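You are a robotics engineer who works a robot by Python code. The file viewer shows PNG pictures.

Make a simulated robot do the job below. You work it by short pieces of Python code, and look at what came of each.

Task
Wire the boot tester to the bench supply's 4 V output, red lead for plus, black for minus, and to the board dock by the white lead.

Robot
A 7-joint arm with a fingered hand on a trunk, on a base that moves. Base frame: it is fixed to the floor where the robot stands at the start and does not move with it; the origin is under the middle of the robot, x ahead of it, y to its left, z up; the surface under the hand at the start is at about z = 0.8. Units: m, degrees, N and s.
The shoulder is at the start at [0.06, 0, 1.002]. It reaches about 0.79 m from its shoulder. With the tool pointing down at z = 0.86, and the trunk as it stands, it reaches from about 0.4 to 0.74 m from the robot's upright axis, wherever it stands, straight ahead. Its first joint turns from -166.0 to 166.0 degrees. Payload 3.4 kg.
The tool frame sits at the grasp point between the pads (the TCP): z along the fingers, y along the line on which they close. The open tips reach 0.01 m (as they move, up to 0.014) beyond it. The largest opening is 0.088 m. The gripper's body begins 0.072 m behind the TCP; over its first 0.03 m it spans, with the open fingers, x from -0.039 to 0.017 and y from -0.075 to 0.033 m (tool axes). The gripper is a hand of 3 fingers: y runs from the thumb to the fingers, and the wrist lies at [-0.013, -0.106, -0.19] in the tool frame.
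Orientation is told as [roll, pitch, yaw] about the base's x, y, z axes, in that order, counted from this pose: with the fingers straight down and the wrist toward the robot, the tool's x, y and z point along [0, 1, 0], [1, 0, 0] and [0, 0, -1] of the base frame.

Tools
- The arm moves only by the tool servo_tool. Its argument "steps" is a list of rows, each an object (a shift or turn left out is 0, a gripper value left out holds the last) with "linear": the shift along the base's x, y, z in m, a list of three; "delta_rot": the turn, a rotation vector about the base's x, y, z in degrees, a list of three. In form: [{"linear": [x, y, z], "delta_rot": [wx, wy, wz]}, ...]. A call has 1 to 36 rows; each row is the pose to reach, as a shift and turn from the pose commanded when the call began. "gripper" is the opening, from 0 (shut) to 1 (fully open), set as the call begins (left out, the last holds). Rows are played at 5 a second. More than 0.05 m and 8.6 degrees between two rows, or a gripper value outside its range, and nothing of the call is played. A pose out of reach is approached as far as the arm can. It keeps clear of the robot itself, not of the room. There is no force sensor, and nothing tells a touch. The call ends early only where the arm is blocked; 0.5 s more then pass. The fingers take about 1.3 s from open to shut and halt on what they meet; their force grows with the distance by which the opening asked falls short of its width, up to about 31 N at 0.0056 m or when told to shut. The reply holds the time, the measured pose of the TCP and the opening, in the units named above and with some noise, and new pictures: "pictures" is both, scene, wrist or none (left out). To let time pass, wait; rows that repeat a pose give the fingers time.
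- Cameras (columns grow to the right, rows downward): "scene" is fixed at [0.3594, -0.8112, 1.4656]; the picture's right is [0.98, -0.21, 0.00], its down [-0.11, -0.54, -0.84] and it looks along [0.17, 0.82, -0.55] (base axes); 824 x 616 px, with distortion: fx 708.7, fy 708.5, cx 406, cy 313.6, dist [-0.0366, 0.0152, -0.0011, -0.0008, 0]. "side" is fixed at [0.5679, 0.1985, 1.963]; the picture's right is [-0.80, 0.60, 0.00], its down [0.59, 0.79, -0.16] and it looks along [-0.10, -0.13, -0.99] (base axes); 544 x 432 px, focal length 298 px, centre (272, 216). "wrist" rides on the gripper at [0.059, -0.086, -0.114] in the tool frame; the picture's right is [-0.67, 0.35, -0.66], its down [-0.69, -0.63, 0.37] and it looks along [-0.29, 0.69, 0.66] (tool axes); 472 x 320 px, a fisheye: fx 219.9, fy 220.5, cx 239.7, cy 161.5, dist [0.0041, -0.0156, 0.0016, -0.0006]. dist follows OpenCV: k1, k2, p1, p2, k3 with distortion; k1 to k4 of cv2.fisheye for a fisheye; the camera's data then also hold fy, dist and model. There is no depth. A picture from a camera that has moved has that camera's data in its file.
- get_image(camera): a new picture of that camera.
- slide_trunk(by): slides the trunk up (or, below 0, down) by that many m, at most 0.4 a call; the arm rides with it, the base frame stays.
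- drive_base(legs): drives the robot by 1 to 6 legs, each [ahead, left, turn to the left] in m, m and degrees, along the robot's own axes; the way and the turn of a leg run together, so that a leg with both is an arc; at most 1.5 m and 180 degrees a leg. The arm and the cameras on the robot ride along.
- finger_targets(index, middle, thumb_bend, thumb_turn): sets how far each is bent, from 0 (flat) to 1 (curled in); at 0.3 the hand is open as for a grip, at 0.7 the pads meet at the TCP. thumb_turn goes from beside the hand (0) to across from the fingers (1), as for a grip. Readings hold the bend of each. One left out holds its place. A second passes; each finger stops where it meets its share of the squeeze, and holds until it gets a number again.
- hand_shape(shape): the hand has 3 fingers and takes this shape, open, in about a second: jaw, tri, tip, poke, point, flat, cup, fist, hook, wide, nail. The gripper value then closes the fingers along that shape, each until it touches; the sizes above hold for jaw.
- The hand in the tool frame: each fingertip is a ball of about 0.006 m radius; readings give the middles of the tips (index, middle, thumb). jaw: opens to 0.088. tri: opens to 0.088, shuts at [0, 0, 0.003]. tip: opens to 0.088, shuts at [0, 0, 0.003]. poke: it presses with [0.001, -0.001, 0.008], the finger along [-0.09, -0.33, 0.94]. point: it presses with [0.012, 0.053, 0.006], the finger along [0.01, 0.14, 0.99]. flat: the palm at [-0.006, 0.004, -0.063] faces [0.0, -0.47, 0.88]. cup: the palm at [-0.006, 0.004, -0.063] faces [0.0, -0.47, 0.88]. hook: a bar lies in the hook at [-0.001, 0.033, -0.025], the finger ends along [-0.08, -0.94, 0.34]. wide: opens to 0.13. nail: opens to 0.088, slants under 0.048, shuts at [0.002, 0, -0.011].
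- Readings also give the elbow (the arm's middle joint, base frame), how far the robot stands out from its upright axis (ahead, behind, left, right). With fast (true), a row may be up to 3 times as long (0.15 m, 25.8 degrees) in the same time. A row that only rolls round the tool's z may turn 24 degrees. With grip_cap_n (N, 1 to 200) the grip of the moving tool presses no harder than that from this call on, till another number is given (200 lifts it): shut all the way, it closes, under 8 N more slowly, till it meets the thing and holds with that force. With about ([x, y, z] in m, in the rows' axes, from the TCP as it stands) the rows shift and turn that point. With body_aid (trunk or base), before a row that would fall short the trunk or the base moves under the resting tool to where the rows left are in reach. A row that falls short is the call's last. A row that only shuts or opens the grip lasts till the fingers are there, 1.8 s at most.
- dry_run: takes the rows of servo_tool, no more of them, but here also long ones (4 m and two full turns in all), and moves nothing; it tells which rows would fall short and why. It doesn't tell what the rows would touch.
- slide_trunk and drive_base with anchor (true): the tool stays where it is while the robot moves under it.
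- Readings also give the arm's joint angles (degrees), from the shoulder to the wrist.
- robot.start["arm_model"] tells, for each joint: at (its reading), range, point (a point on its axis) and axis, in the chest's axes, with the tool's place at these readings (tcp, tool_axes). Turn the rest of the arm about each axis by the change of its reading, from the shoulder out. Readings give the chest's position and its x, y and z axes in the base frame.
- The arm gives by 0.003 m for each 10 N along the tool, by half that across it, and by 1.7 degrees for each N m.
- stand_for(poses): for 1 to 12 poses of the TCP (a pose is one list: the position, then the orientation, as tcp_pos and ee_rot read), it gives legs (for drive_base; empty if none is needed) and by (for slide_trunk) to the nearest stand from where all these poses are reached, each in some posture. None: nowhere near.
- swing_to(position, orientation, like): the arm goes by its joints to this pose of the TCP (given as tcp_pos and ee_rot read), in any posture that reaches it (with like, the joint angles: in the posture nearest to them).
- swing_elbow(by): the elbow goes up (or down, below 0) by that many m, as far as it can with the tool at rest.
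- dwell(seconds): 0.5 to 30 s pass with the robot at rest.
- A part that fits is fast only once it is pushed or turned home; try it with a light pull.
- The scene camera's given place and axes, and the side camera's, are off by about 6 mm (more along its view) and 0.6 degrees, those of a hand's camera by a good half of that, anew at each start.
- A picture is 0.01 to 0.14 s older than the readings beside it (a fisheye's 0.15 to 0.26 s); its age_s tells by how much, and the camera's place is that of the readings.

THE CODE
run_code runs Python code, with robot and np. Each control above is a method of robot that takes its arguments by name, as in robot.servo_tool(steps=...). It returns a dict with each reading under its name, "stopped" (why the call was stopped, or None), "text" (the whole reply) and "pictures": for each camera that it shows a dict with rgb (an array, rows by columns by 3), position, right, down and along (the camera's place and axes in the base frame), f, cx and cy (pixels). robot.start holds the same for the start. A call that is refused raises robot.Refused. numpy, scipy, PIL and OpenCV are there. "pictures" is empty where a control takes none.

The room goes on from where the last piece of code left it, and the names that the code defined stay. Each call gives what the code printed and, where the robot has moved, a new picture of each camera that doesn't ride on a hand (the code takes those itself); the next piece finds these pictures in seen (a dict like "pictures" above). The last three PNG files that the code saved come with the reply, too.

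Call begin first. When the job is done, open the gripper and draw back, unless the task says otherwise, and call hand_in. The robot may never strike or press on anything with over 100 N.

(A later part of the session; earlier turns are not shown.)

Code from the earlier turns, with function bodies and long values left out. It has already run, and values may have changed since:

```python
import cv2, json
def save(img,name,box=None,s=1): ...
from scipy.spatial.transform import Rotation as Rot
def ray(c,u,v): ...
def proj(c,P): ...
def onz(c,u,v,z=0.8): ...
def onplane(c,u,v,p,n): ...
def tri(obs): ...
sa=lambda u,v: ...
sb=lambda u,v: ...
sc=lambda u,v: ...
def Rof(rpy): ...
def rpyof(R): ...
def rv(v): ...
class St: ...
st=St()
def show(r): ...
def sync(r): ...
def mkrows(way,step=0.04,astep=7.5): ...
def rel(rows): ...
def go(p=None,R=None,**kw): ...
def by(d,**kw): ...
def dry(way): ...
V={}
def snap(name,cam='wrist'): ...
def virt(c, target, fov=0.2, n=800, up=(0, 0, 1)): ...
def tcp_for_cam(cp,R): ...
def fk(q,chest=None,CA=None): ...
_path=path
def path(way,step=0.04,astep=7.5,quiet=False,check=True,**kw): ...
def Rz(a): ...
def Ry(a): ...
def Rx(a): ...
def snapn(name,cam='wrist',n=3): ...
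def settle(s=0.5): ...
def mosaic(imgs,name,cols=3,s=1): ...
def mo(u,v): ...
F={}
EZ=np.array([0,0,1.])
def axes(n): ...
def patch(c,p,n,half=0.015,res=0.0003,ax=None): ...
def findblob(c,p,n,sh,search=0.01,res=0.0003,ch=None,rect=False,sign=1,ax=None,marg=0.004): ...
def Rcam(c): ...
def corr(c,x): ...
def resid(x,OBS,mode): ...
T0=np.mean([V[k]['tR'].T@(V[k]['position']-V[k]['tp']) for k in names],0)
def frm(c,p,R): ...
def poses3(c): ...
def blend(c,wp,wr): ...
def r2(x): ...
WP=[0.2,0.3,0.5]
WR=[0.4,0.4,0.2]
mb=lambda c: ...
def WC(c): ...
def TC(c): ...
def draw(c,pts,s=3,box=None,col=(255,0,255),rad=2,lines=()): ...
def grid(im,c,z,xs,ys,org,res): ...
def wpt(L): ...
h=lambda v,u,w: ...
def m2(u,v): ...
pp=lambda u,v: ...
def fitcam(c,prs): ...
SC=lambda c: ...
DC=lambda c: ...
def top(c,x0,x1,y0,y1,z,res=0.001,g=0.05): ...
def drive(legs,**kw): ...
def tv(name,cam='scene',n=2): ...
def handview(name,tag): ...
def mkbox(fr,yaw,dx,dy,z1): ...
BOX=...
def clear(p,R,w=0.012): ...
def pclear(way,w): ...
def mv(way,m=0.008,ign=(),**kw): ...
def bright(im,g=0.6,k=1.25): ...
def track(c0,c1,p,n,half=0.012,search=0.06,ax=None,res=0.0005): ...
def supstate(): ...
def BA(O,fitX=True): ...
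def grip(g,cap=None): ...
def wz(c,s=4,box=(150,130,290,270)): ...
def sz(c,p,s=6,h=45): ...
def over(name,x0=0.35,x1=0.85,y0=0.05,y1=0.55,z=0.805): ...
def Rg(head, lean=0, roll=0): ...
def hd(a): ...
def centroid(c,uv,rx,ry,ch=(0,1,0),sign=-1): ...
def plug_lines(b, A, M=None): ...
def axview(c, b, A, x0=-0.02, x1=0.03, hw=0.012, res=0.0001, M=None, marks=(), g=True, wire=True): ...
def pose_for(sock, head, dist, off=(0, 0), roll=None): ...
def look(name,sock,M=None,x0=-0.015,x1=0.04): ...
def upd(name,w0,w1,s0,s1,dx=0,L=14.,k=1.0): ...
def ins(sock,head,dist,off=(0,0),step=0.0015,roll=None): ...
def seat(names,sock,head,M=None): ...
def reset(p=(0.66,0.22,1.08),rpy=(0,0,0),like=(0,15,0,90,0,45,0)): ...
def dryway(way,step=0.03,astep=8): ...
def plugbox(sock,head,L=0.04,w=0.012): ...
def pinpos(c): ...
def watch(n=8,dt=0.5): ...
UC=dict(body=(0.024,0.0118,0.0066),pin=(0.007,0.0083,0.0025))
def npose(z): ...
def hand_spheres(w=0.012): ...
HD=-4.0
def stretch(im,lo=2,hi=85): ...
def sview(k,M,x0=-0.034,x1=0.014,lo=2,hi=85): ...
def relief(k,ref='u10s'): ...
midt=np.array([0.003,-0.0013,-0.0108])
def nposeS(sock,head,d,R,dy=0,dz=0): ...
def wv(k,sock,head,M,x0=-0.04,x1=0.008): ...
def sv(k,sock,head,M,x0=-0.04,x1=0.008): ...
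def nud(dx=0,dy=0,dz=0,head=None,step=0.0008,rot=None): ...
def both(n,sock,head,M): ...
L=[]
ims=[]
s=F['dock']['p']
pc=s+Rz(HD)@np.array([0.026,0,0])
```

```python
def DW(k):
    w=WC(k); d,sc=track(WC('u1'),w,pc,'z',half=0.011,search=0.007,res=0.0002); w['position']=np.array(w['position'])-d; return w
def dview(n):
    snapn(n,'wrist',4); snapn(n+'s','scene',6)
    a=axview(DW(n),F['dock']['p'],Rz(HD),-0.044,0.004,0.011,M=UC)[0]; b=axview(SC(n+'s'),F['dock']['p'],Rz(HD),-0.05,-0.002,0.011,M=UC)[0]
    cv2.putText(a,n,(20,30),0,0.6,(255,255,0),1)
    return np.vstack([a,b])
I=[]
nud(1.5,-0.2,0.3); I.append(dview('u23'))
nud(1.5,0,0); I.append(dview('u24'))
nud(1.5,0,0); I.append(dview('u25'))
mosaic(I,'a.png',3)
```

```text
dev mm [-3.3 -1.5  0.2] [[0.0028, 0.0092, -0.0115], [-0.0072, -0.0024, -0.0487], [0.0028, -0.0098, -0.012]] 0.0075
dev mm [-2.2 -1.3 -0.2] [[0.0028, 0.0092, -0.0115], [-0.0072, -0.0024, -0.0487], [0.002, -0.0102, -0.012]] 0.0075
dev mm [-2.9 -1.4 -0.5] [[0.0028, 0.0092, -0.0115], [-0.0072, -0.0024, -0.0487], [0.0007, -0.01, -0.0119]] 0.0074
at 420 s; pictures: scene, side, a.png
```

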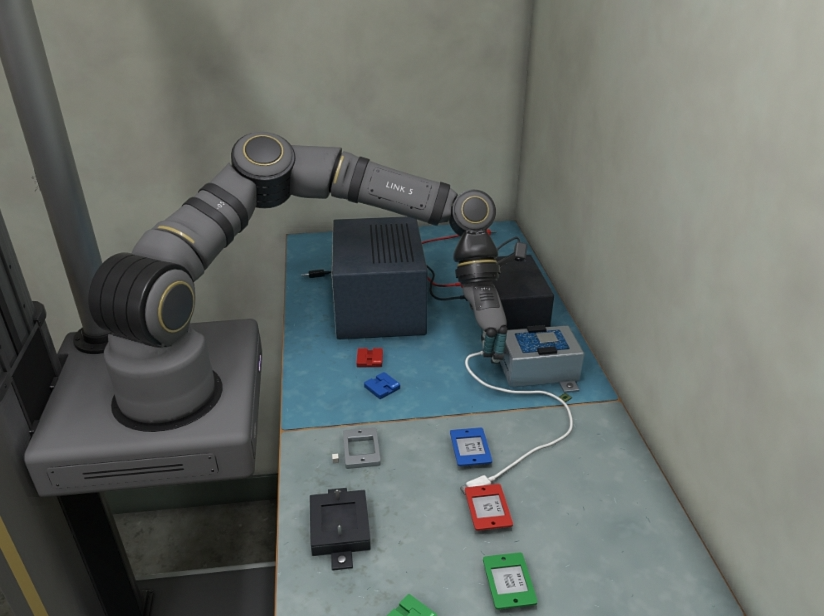

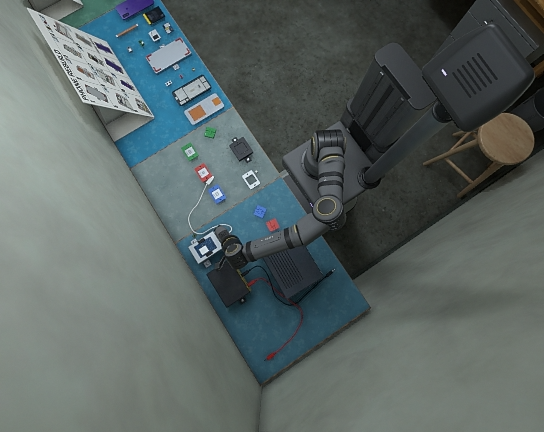

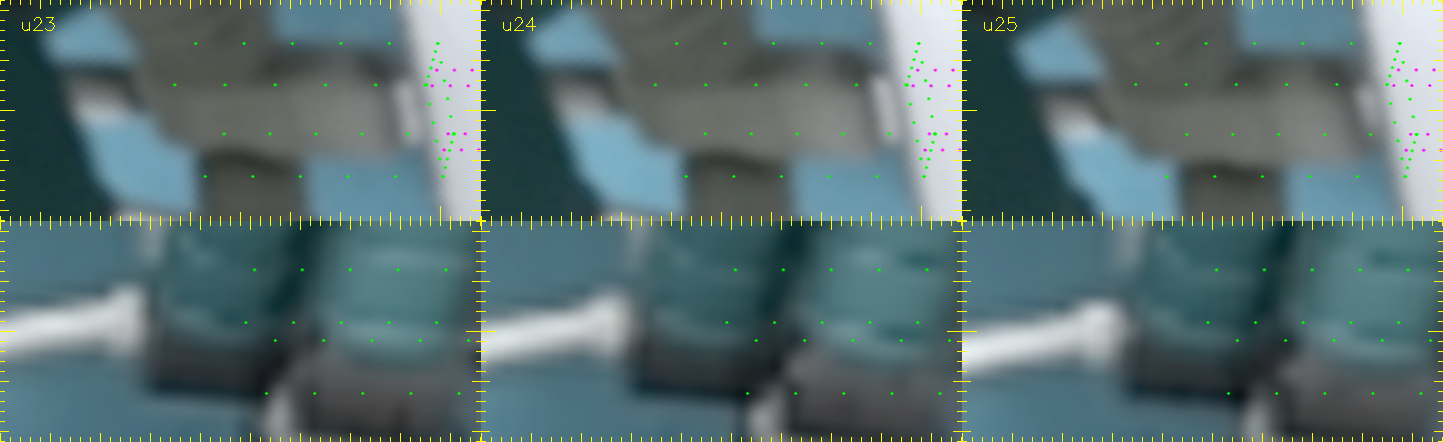

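```python
def nudr(dx=0,dy=0,dz=0,yaw=0,roll=0,pitch=0,head=None,step=0.0008):
    head=HD if head is None else head
    A=Rz(head); dR=Rot.from_rotvec(A@np.radians([roll,pitch,yaw])).as_matrix()
    piv=st.p+st.R@midt; R=dR@st.R
    p=piv+A@np.array([dx,dy,dz])/1000-R@midt
    _path([(p,R)],step=step,astep=1,quiet=True); settle(); r=st.r
    print('dev mm',(A.T@(np.array(r['tcp_pos'])-st.p)*1000).round(1),'rot',(A.T@Rot.from_matrix(Rof(r['ee_rot'])@st.R.T).as_rotvec(degrees=True)).round(1),np.array(r['fingertips'])[[0,2]].tolist(),r['gripper_width'])
I=[]
nudr(1.5,0.4,0,yaw=-2); I.append(dview('u26'))
nudr(1.5,0.4,0,yaw=-2); I.append(dview('u27'))
mosaic(I,'a.png',3,1.4)
```

```text
dev mm [-4.3 -0.6 -0.6] rot [-0.  -0.4 -0.2] [[0.0028, 0.0092, -0.0115], [0.0007, -0.01, -0.0119]] 0.0074
dev mm [-3.5 -1.  -0.9] rot [-0.1 -0.1 -0.1] [[0.0028, 0.0092, -0.0115], [0.0023, -0.0093, -0.0125]] 0.0074
at 423 s; pictures: scene, side
```

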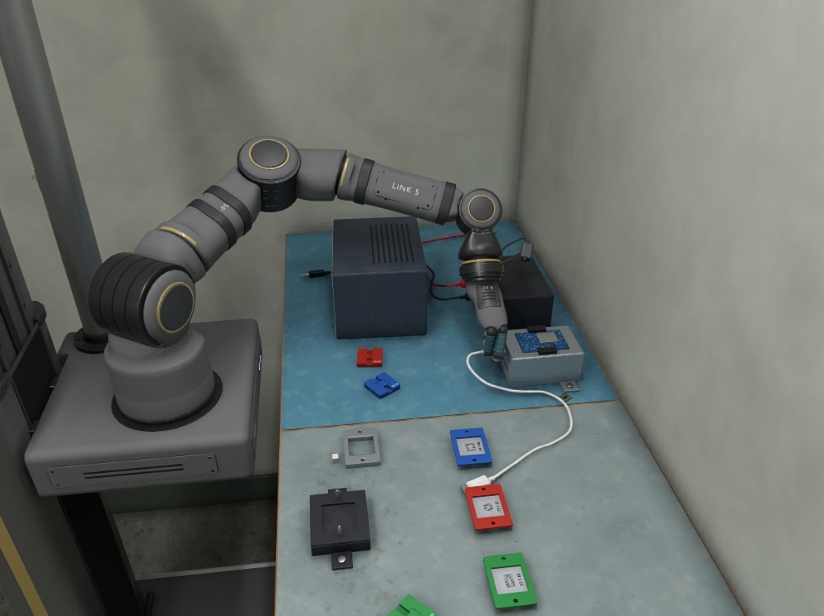

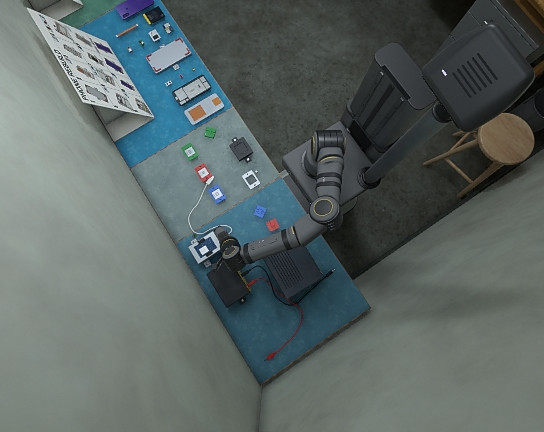

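```python
mosaic(I,'b.png',2,1.3)
```

```text
at 423 s; pictures: b.png
```

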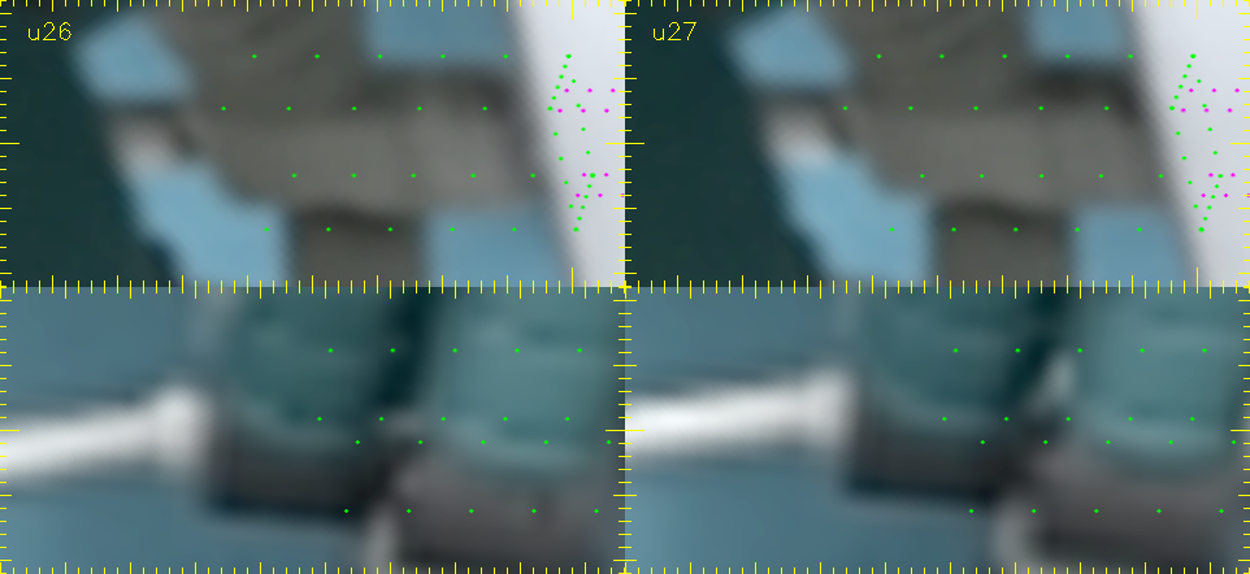

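```python
I=[]
nudr(1.2,-0.2,-0.8); I.append(dview('u28'))
nudr(1.2,0,0); I.append(dview('u29'))
mosaic(I,'a.png',2,1.3)
```

```text
dev mm [-4.2 -0.9 -0.6] rot [-0.1 -0.1 -0.1] [[0.0028, 0.0092, -0.0115], [0.0023, -0.0093, -0.0125]] 0.0075
dev mm [-4.7 -1.5  1.1] rot [-0.1 -0.1 -0.1] [[0.0028, 0.0092, -0.0115], [0.0026, -0.01, -0.0125]] 0.0073
at 425 s; pictures: scene, side, a.png
```

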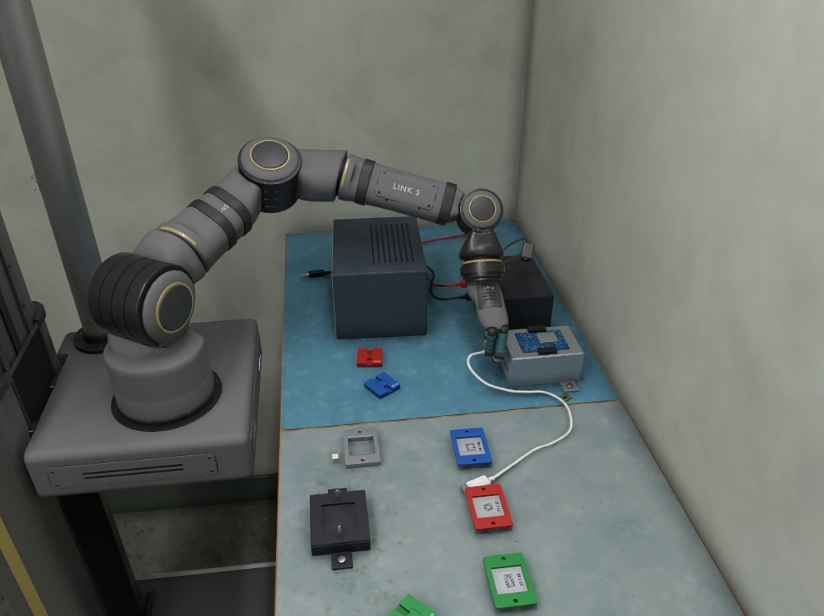

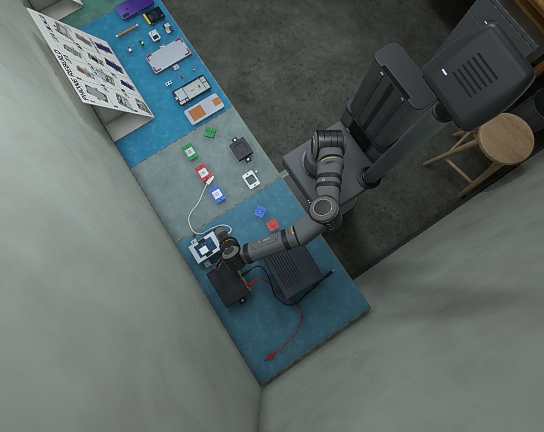

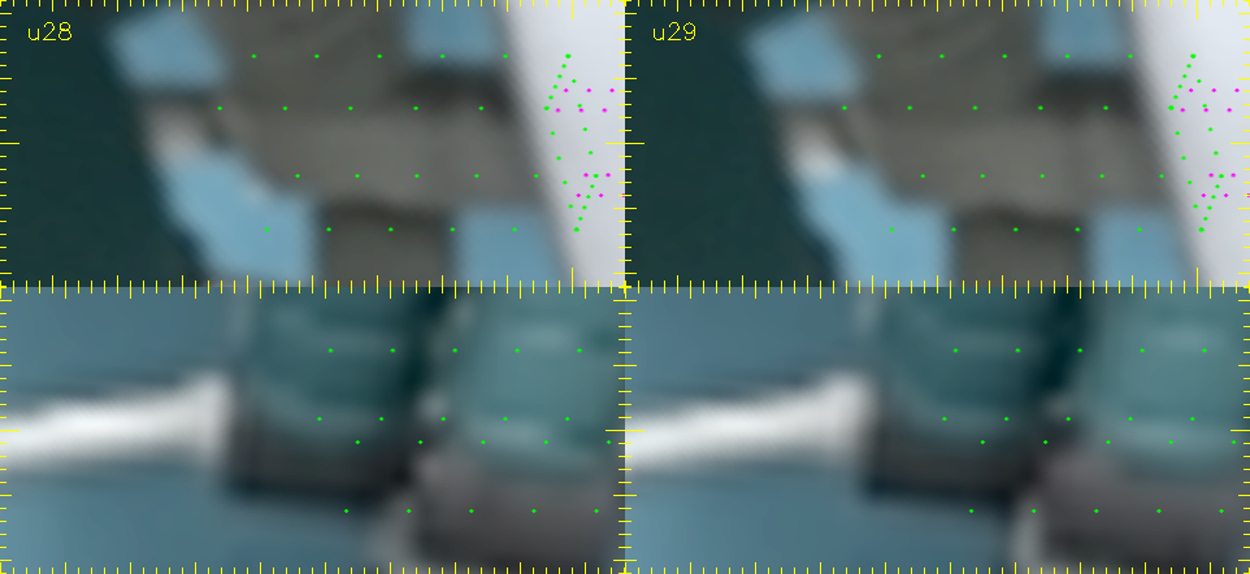

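```python
I=[]
nudr(1.2,0.2,-0.2); I.append(dview('u30'))
nudr(1.2,0,0); I.append(dview('u31'))
mosaic(I,'a.png',2,1.3)
for k in ['u25s','u27s','u28s','u29s','u30s','u31s']: print(k,track(SC('u27s'),SC(k),F['dock']['p']-hd(HD)*0.038,None,half=0.004,search=0.008,ax=(hd(HD),-EZ),res=0.0001))
```

```text
dev mm [-5.6 -1.8  0.9] rot [-0.1 -0.1 -0.1] [[0.0028, 0.0092, -0.0115], [0.0026, -0.01, -0.0125]] 0.0073
dev mm [-5.5 -1.8  0.3] rot [-0.1 -0.1 -0.2] [[0.0028, 0.0092, -0.0115], [0.0026, -0.01, -0.0125]] 0.0073
u25s (array([-0.0013,  0.0001, -0.0025]), 0.983789324760437)
u27s (array([ 0., -0.,  0.]), 1.0)
u28s (array([ 0.0006, -0.    , -0.001 ]), 0.9941092729568481)
u29s (array([ 0.0011, -0.0001, -0.0011]), 0.9885565638542175)
u30s (array([ 0.001 , -0.0001, -0.0016]), 0.9948251247406006)
u31s (array([ 0.0022, -0.0002, -0.0009]), 0.9855177402496338)
at 428 s; pictures: scene, side, a.png
```

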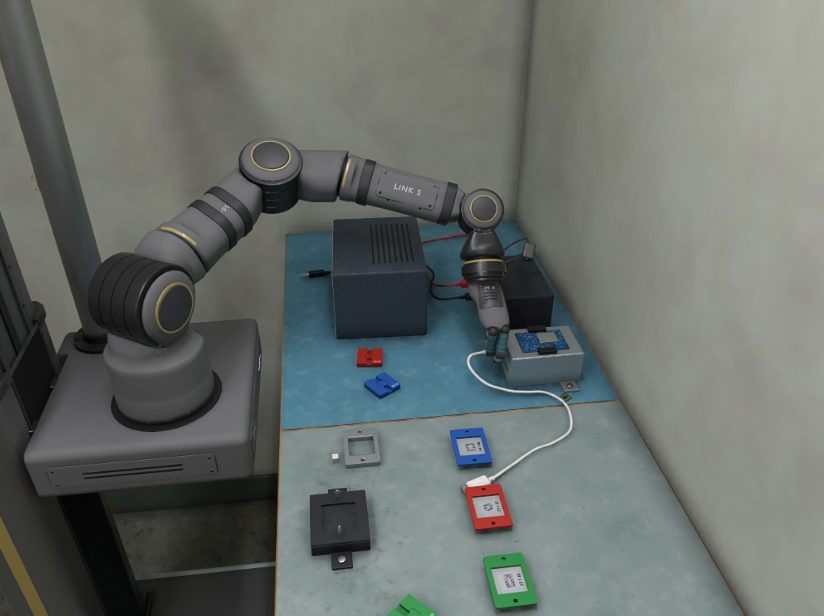

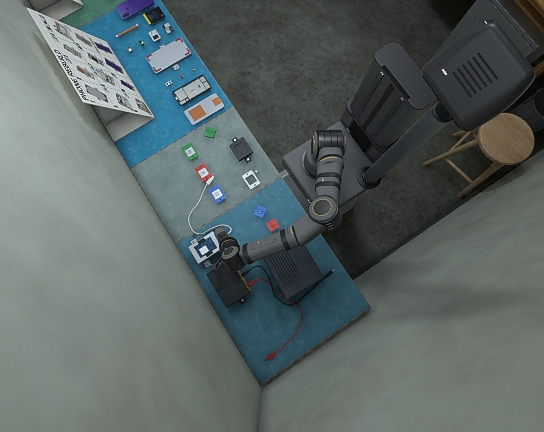

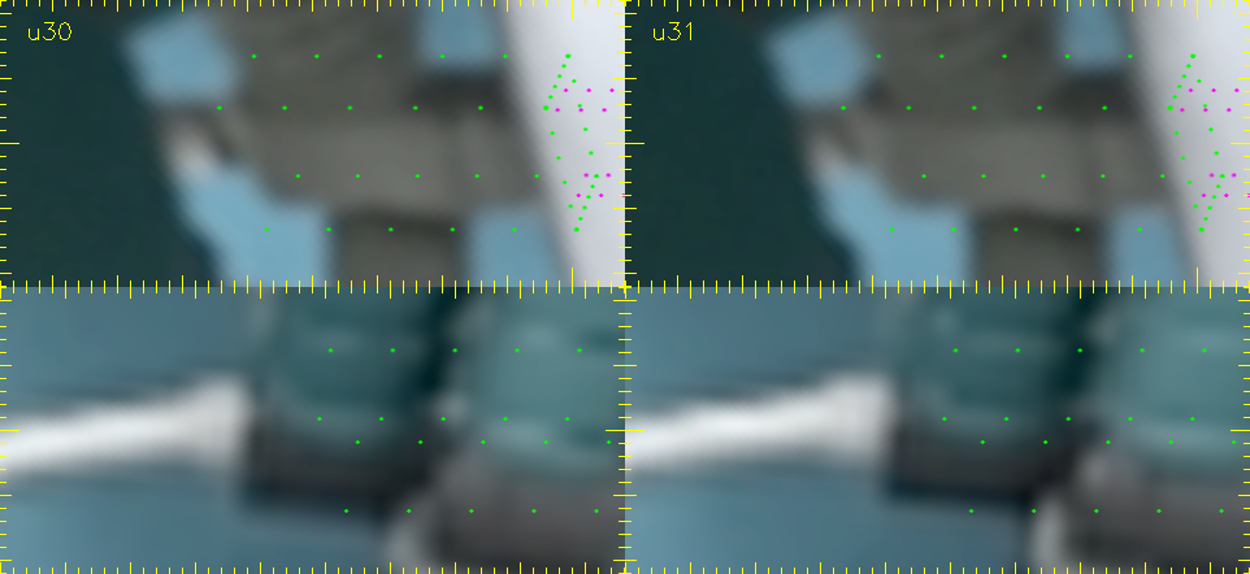

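```python
nudr(-4,-0.8,0.3)
grip(0.0,8); grip(0.25)
go(st.p+np.array([-0.004,0,0.05]),step=0.008)
settle()
I=[dview('u32')]
mosaic(I,'a.png',1,1.8)
save(sz(SC('u32s'),F['dock']['p'],10,40),'b.png')
```

```text
dev mm [-3.1 -1.7  0.9] rot [-0.1 -0.2 -0.1] [[0.0028, 0.0092, -0.0115], [0.0026, -0.01, -0.0125]] 0.0074
w 0.0084 [[0.0023, 0.0092, -0.0113], [-0.0075, -0.0011, -0.0499], [0.0032, -0.0112, -0.0127]] [0.74, 1.0, 0.5, 1.0] dp [-2.8 -1.7  0.8]
w 0.0227 [[0.0022, 0.0175, -0.0112], [-0.0072, -0.0028, -0.0397], [0.0026, -0.0168, -0.0125]] [0.71, 0.93, 0.5, 1.0] dp [-1.4  0.3 -0.4]
t 434.6 p [0.6499, 0.0059, 0.8804] rot [1.1, -0.1, -98.0] w 0.0227 q [-58.2, 64.7, -73.0, 77.2, 23.6, 76.5, 89.5] stop None
at 435 s; pictures: scene, side, a.png, b.png
```

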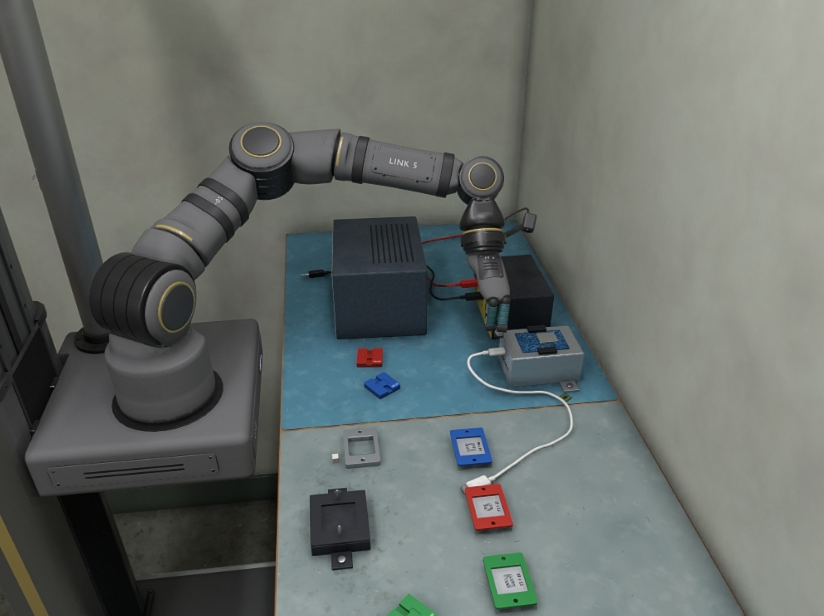

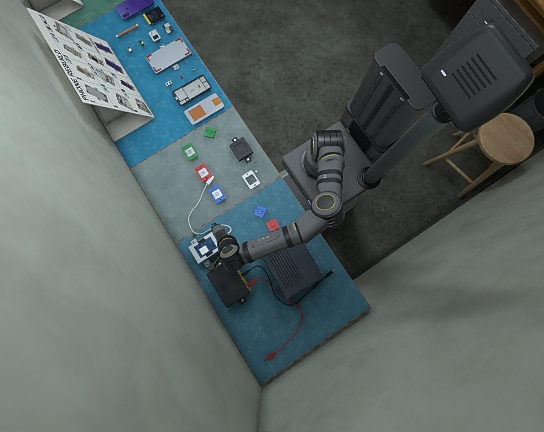

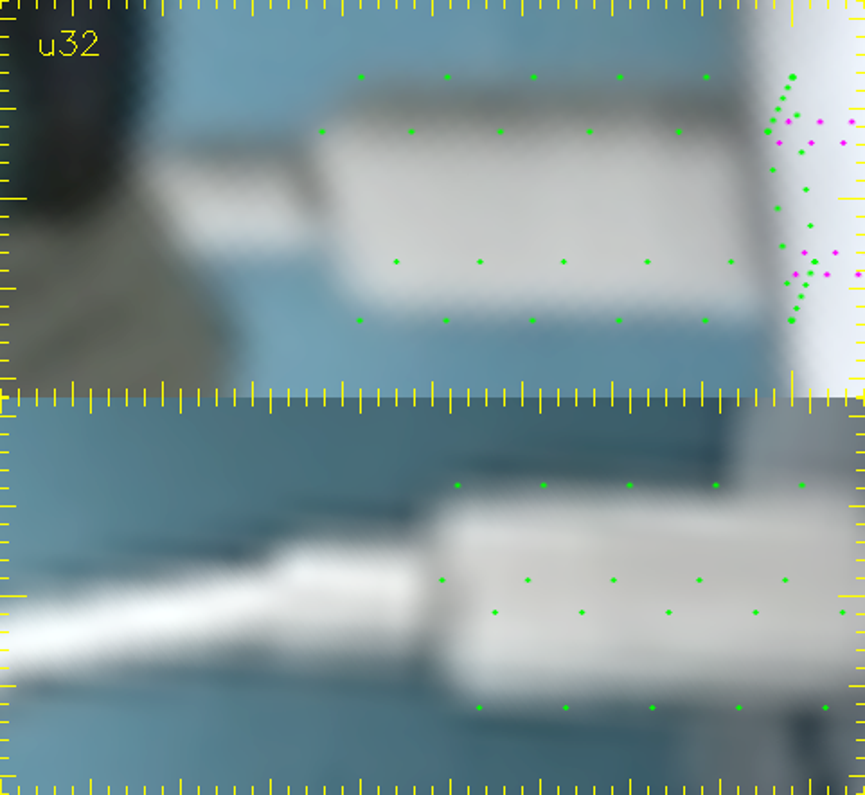

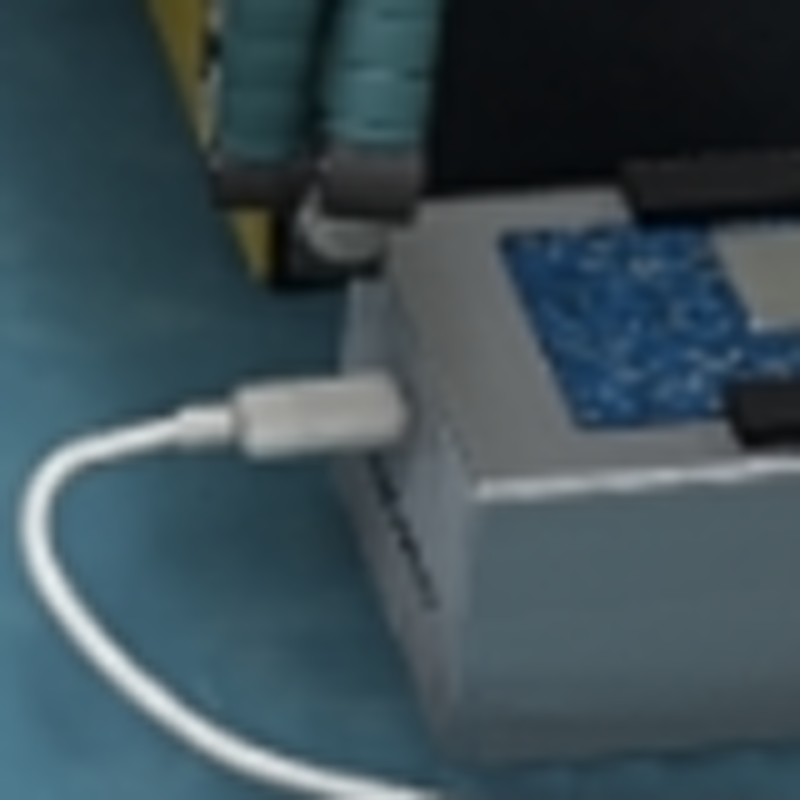

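```python
print({k:v for k,v in BOX.items()} if len(str(BOX))<3000 else list(BOX))
Rv=Rg(-94,0); s=F['dock']['p']
cam=s+Rz(HD)@np.array([-0.003,0.0,0.088]); pv=cam-Rv@T0; print(pv,T0)
way=[(st.p+np.array([-0.02,0,0.02]),st.R),(pv+[0,0,0.08],Rv),(pv,Rv)]
print(pclear(way,0.023)); print(dryway(way))
```

```text
{'supply': {'o': array([0.428 , 0.1437, 0.8   ]), 'R': array([[ 0.994 ,  0.1097,  0.    ],
       [-0.1097,  0.994 , -0.    ],
       [-0.    ,  0.    ,  1.    ]]), 's': array([0.15 , 0.2  , 0.123])}, 'tester': {'o': array([0.676, 0.092, 0.8  ]), 'R': array([[ 0.9973,  0.0732,  0.    ],
       [-0.0732,  0.9973, -0.    ],
       [-0.    ,  0.    ,  1.    ]]), 's': array([0.1  , 0.136, 0.08 ])}, 'dock': {'o': array([ 0.667, -0.036,  0.8  ]), 'R': array([[ 0.9976,  0.0698,  0.    ],
       [-0.0698,  0.9976, -0.    ],
       [-0.    ,  0.    ,  1.    ]]), 's': array([0.114, 0.076, 0.066])}, 'redT': {'o': array([0.6442, 0.2026, 0.8364]), 'R': array([[ 0.9973,  0.0732,  0.    ],
       [-0.0732,  0.9973, -0.    ],
       [-0.    ,  0.    ,  1.    ]]), 's': array([0.04 , 0.012, 0.012])}, 'blkT': {'o': array([0.6411, 0.1608, 0.8368]), 'R': array([[ 0.9973,  0.0732,  0.    ],
       [-0.0732,  0.9973, -0.    ],
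       [-0.    ,  0.    ,  1.    ]]), 's': array([0.04 , 0.012, 0.012])}}
[0.5852 0.0693 0.8172] [ 0.0592 -0.0863 -0.1134]
{'supply': 0.0222, 'tester': 0.0307, 'dock': 0.0307, 'redT': 0.1129, 'blkT': 0.0805, 'table': 0.0212, 'wallL': 0.3506, 'wallB': 0.0851}
every row is in reach {'supply': 0.0222, 'tester': 0.0307, 'dock': 0.0309, 'redT': 0.1129, 'blkT': 0.0805, 'table': 0.0212, 'wallL': 0.3506, 'wallB': 0.0851}
None
at 435 s; pictures: scene, side
```

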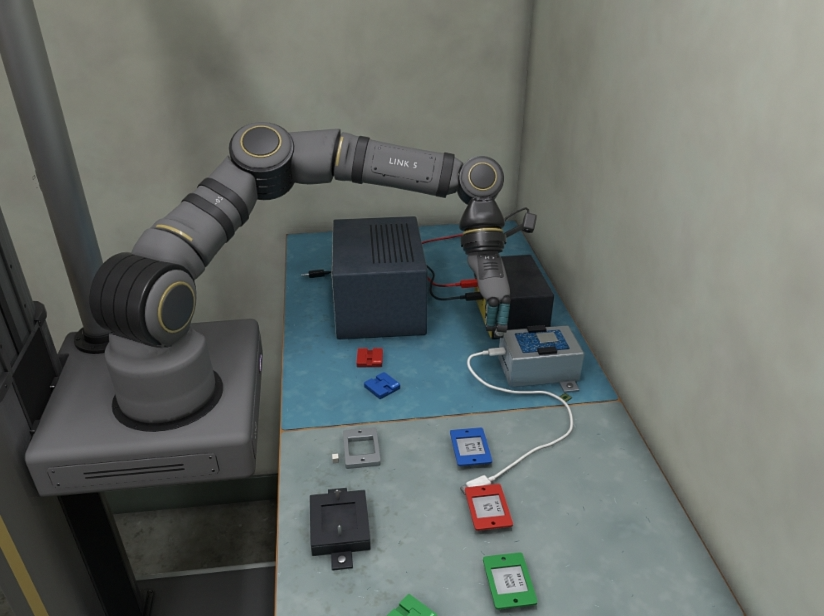

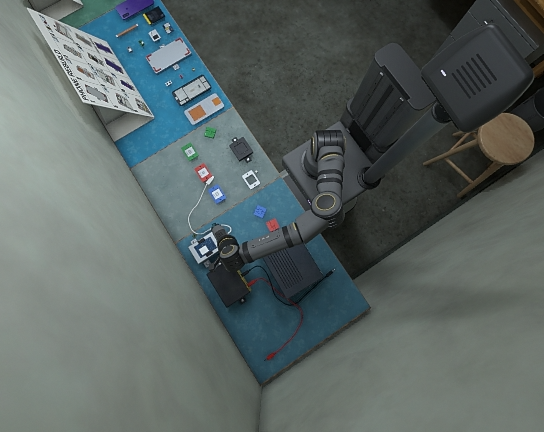

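```python
pv=pv+np.array([0,0,0.005])
mv([(st.p+np.array([-0.02,0,0.02]),st.R),(pv+[0,0,0.08],Rv),(pv,Rv)],step=0.02); settle()
snapn('g1','wrist',6)
w=WC('g1'); print(Rz(HD).T@(np.array(w['position'])-s))
im=axview(w,s,Rz(HD),-0.04,0.008,0.014,res=0.00005,M=UC,g=False)[0]
save(im,'a.png'); save(V['g1']['rgb'],'b.png',None,2)
```

```text
t 439.3 p [0.5852, 0.0701, 0.8226] rot [0.0, 0.1, 176.0] w 0.0227 q [-39.3, 64.3, -50.8, 65.5, 42.4, 106.8, 171.2] stop None
[-0.0014  0.0033  0.0995]
at 440 s; pictures: scene, side, a.png, b.png
```

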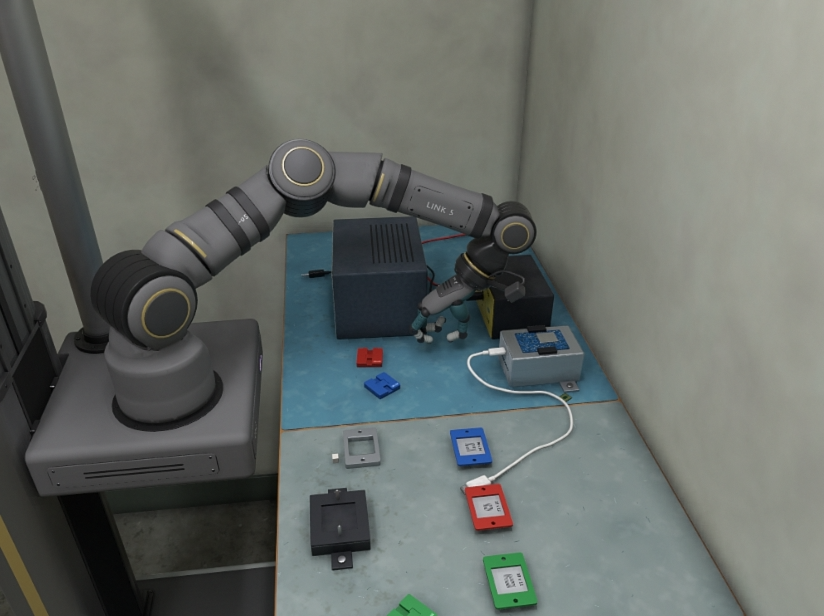

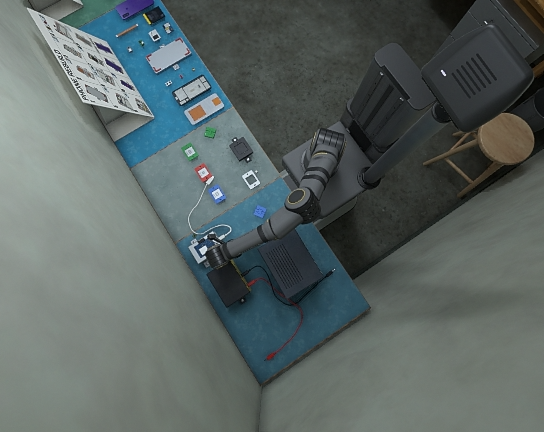

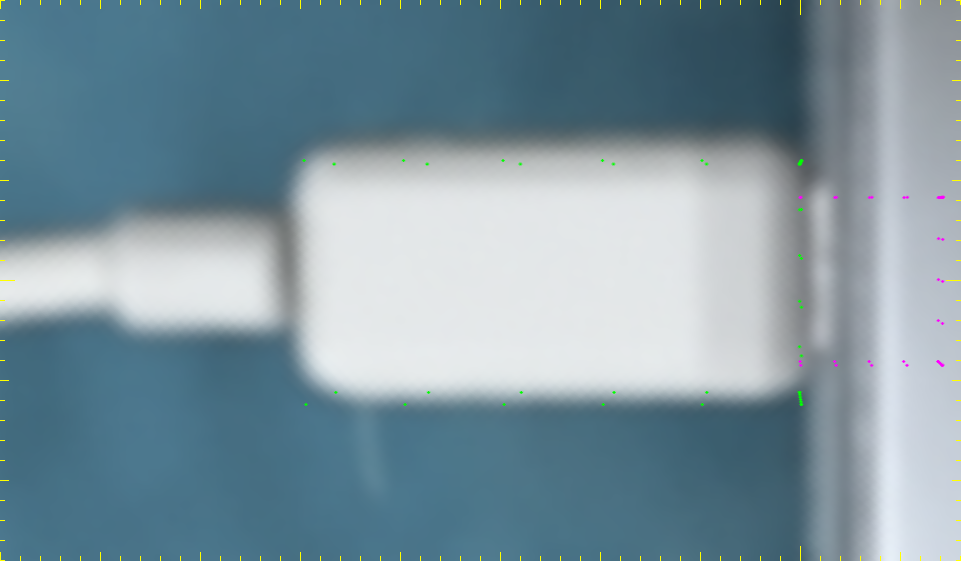

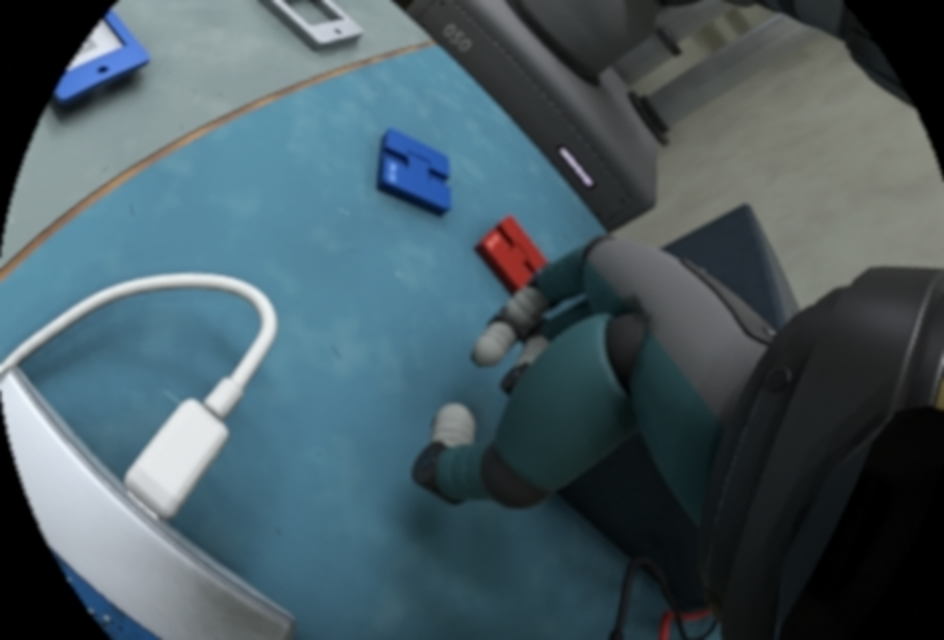

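```python
Rn=Rg(-7,1); pn=nposeS(s,HD,0.0325,Rn,dy=0.0003,dz=0.0003)
mv([(pv+[0,0,0.08],Rv),(pn+[0,0,0.06],Rn),(pn+[0,0,0.02],Rn)],step=0.02)
go(pn,Rn,step=0.005); settle()
I=[dview('u33')]
grip(0,8)
I.append(dview('u34'))
mosaic(I,'a.png',2,1.3)
```

```text
t 443.9 p [0.6341, 0.0054, 0.8527] rot [1.1, 0.0, -97.1] w 0.0227 q [-50.7, 48.6, -47.7, 84.7, -2.2, 67.8, 106.4] stop None
t 445.1 p [0.635, 0.0054, 0.8326] rot [1.1, 0.0, -97.1] w 0.0227 q [-50.0, 50.8, -46.6, 85.1, -1.4, 65.6, 107.2] stop None
w 0.0007 [[0.0067, 0.0043, -0.0101], [-0.0071, -0.003, -0.0482], [0.0024, -0.0091, -0.0124]] [0.76, 1.0, 0.5, 1.0] dp [-1.3 -1.7  0.7]
at 448 s; pictures: scene, side, a.png
```

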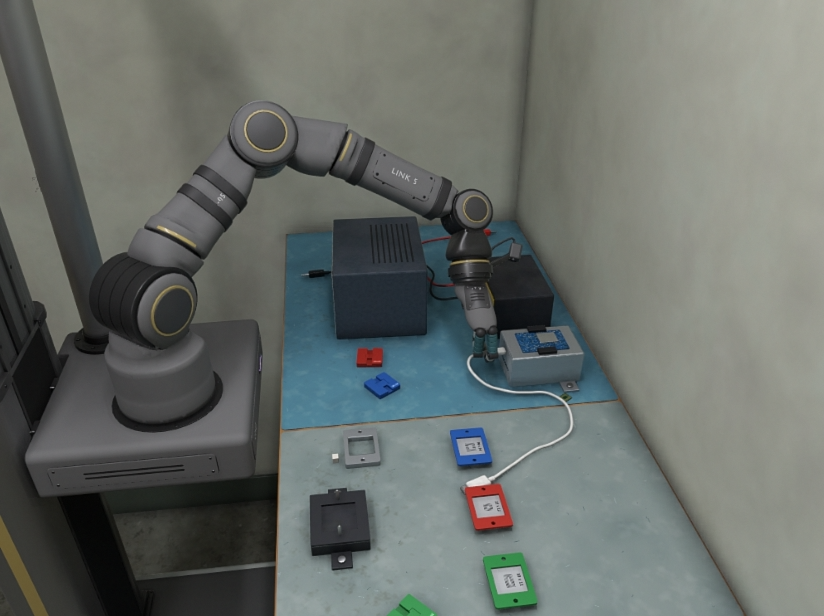

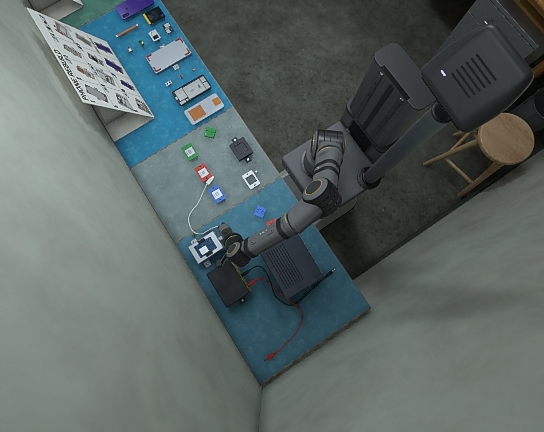

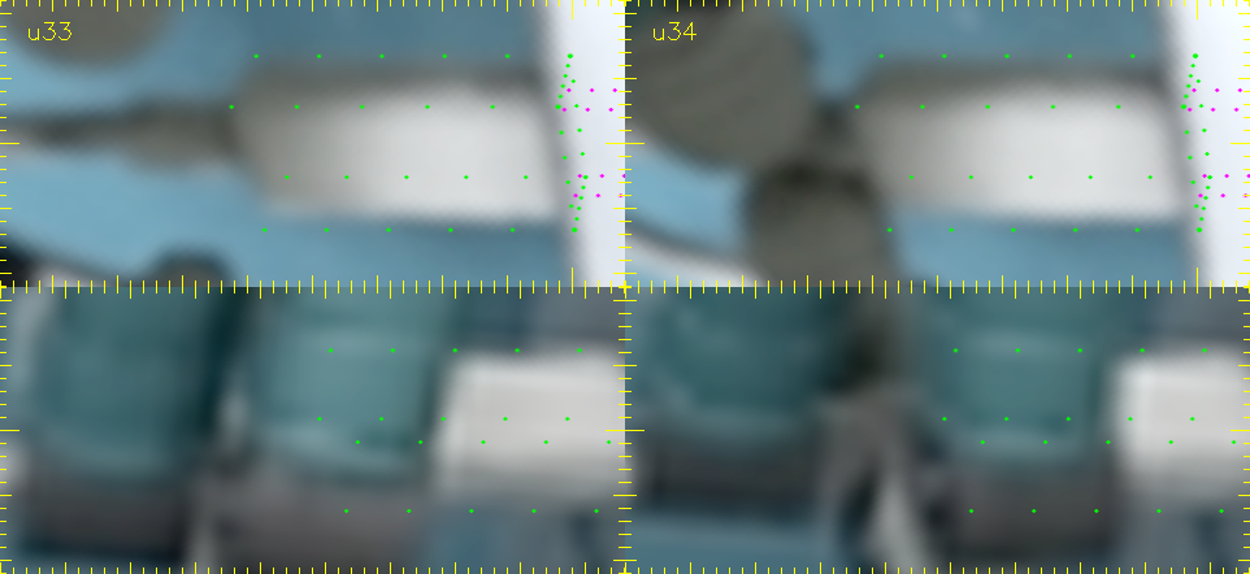

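```python
I=[]
nudr(2,1.2,-0.5); nudr(2,0,0); I.append(dview('u35'))
nudr(2,0,0); I.append(dview('u36'))
mosaic(I,'a.png',2,1.3)
```

```text
dev mm [-2.4 -1.2  0.9] rot [ 0.2 -0.1 -0.2] [[0.0067, 0.0043, -0.0101], [0.002, -0.0074, -0.0114]] 0.0007
dev mm [-4.  -1.1  1.2] rot [ 0.2 -0.1 -0.2] [[0.0067, 0.0043, -0.0101], [0.002, -0.0074, -0.0114]] 0.0006
dev mm [-5.3 -1.9  0.8] rot [ 0.1 -0.1 -0.4] [[0.0067, 0.0043, -0.0101], [0.0003, -0.0073, -0.0127]] 0.0006
at 452 s; pictures: scene, side, a.png
```

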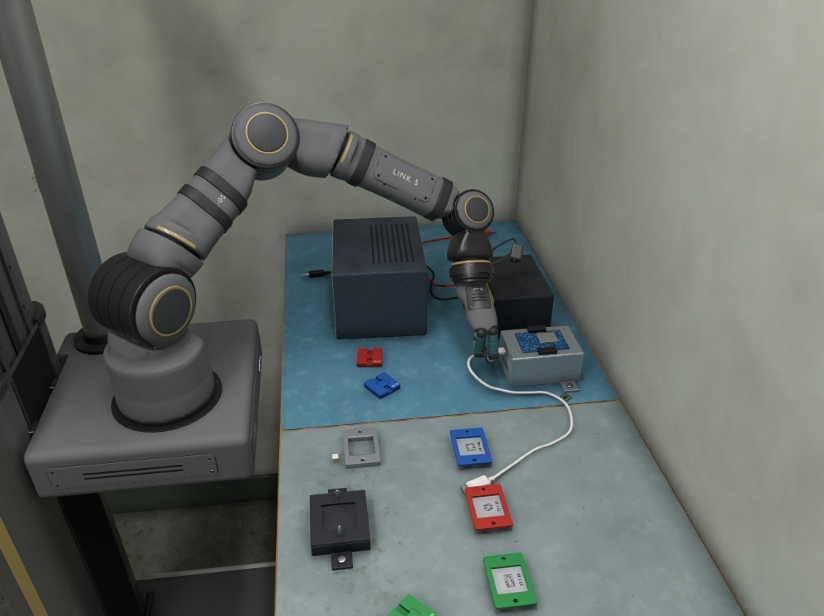

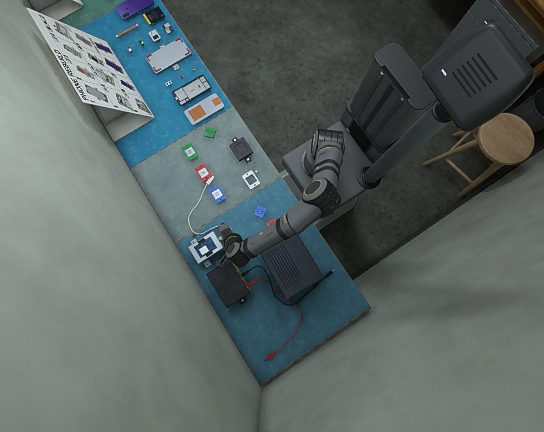

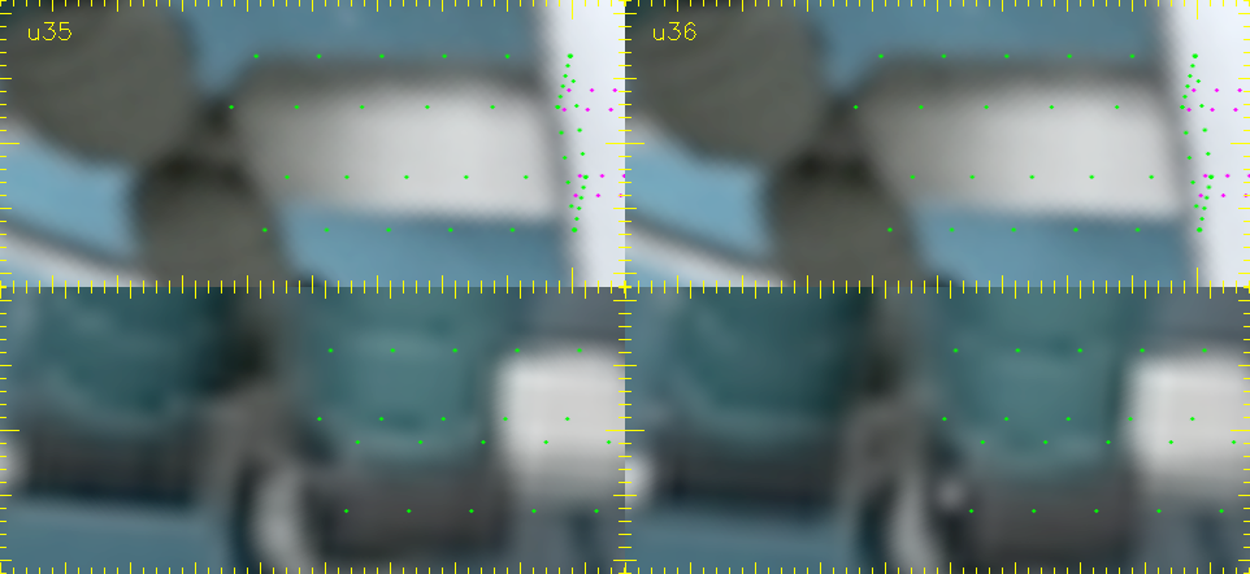

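```python
I=[]
nudr(0.5,-1.0,0); nudr(0.5,0,-0.8); I.append(dview('u37')); nudr(0.5,0,1.4); nudr(0.5,0.6,-0.6); I.append(dview('u38'))
nudr(-8,-0.3,0,step=0.002); grip(0.25)
go(st.p+np.array([-0.002,0,0.05]),step=0.008)
mv([(st.p+np.array([-0.01,0,0.02]),st.R),(pv+[0,0,0.08],Rv),(pv,Rv)],step=0.02); settle()
snapn('g2','wrist',6)
mosaic(I,'a.png',2,1.3)
save(np.vstack([axview(WC(k),s,Rz(HD),-0.04,0.008,0.010,res=0.00005,M=UC,g=False)[0] for k in ['g1','g2']]),'b.png')
```

```text
dev mm [-5.7 -1.1  0.8] rot [ 0.1 -0.1 -0.4] [[0.0067, 0.0043, -0.0101], [0.0003, -0.0073, -0.0127]] 0.0006
dev mm [-6.1 -1.3  1.6] rot [ 0.1 -0.1 -0.4] [[0.0067, 0.0043, -0.0101], [0.0003, -0.0073, -0.0127]] 0.0006
dev mm [-6.6 -1.   0.1] rot [ 0.1 -0.1 -0.5] [[0.0067, 0.0043, -0.0101], [0.0003, -0.0073, -0.0127]] 0.0003
dev mm [-7.  -1.3  0.5] rot [-0.  -0.1 -0.5] [[0.0067, 0.0043, -0.0101], [0.0003, -0.0073, -0.0127]] 0.0005
dev mm [ 0.2 -2.3 -1.2] rot [ 0.1 -0.1 -0.3] [[0.0067, 0.0043, -0.0101], [0.002, -0.0082, -0.0121]] 0.0006
w 0.022 [[0.002, 0.0169, -0.0101], [-0.0071, -0.0028, -0.0401], [0.0014, -0.0172, -0.011]] [0.71, 0.93, 0.5, 1.0] dp [-0.9 -0.9 -0.9]
t 461.9 p [0.6311, 0.007, 0.8815] rot [1.1, 0.0, -97.0] w 0.022 q [-51.7, 45.3, -49.0, 84.3, -3.7, 71.0, 105.3] stop None
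t 466.1 p [0.585, 0.0686, 0.8218] rot [0.0, 0.1, 176.0] w 0.022 q [-38.6, 63.4, -49.3, 65.6, 41.0, 106.3, 171.8] stop None
at 467 s; pictures: scene, side, a.png, b.png
```

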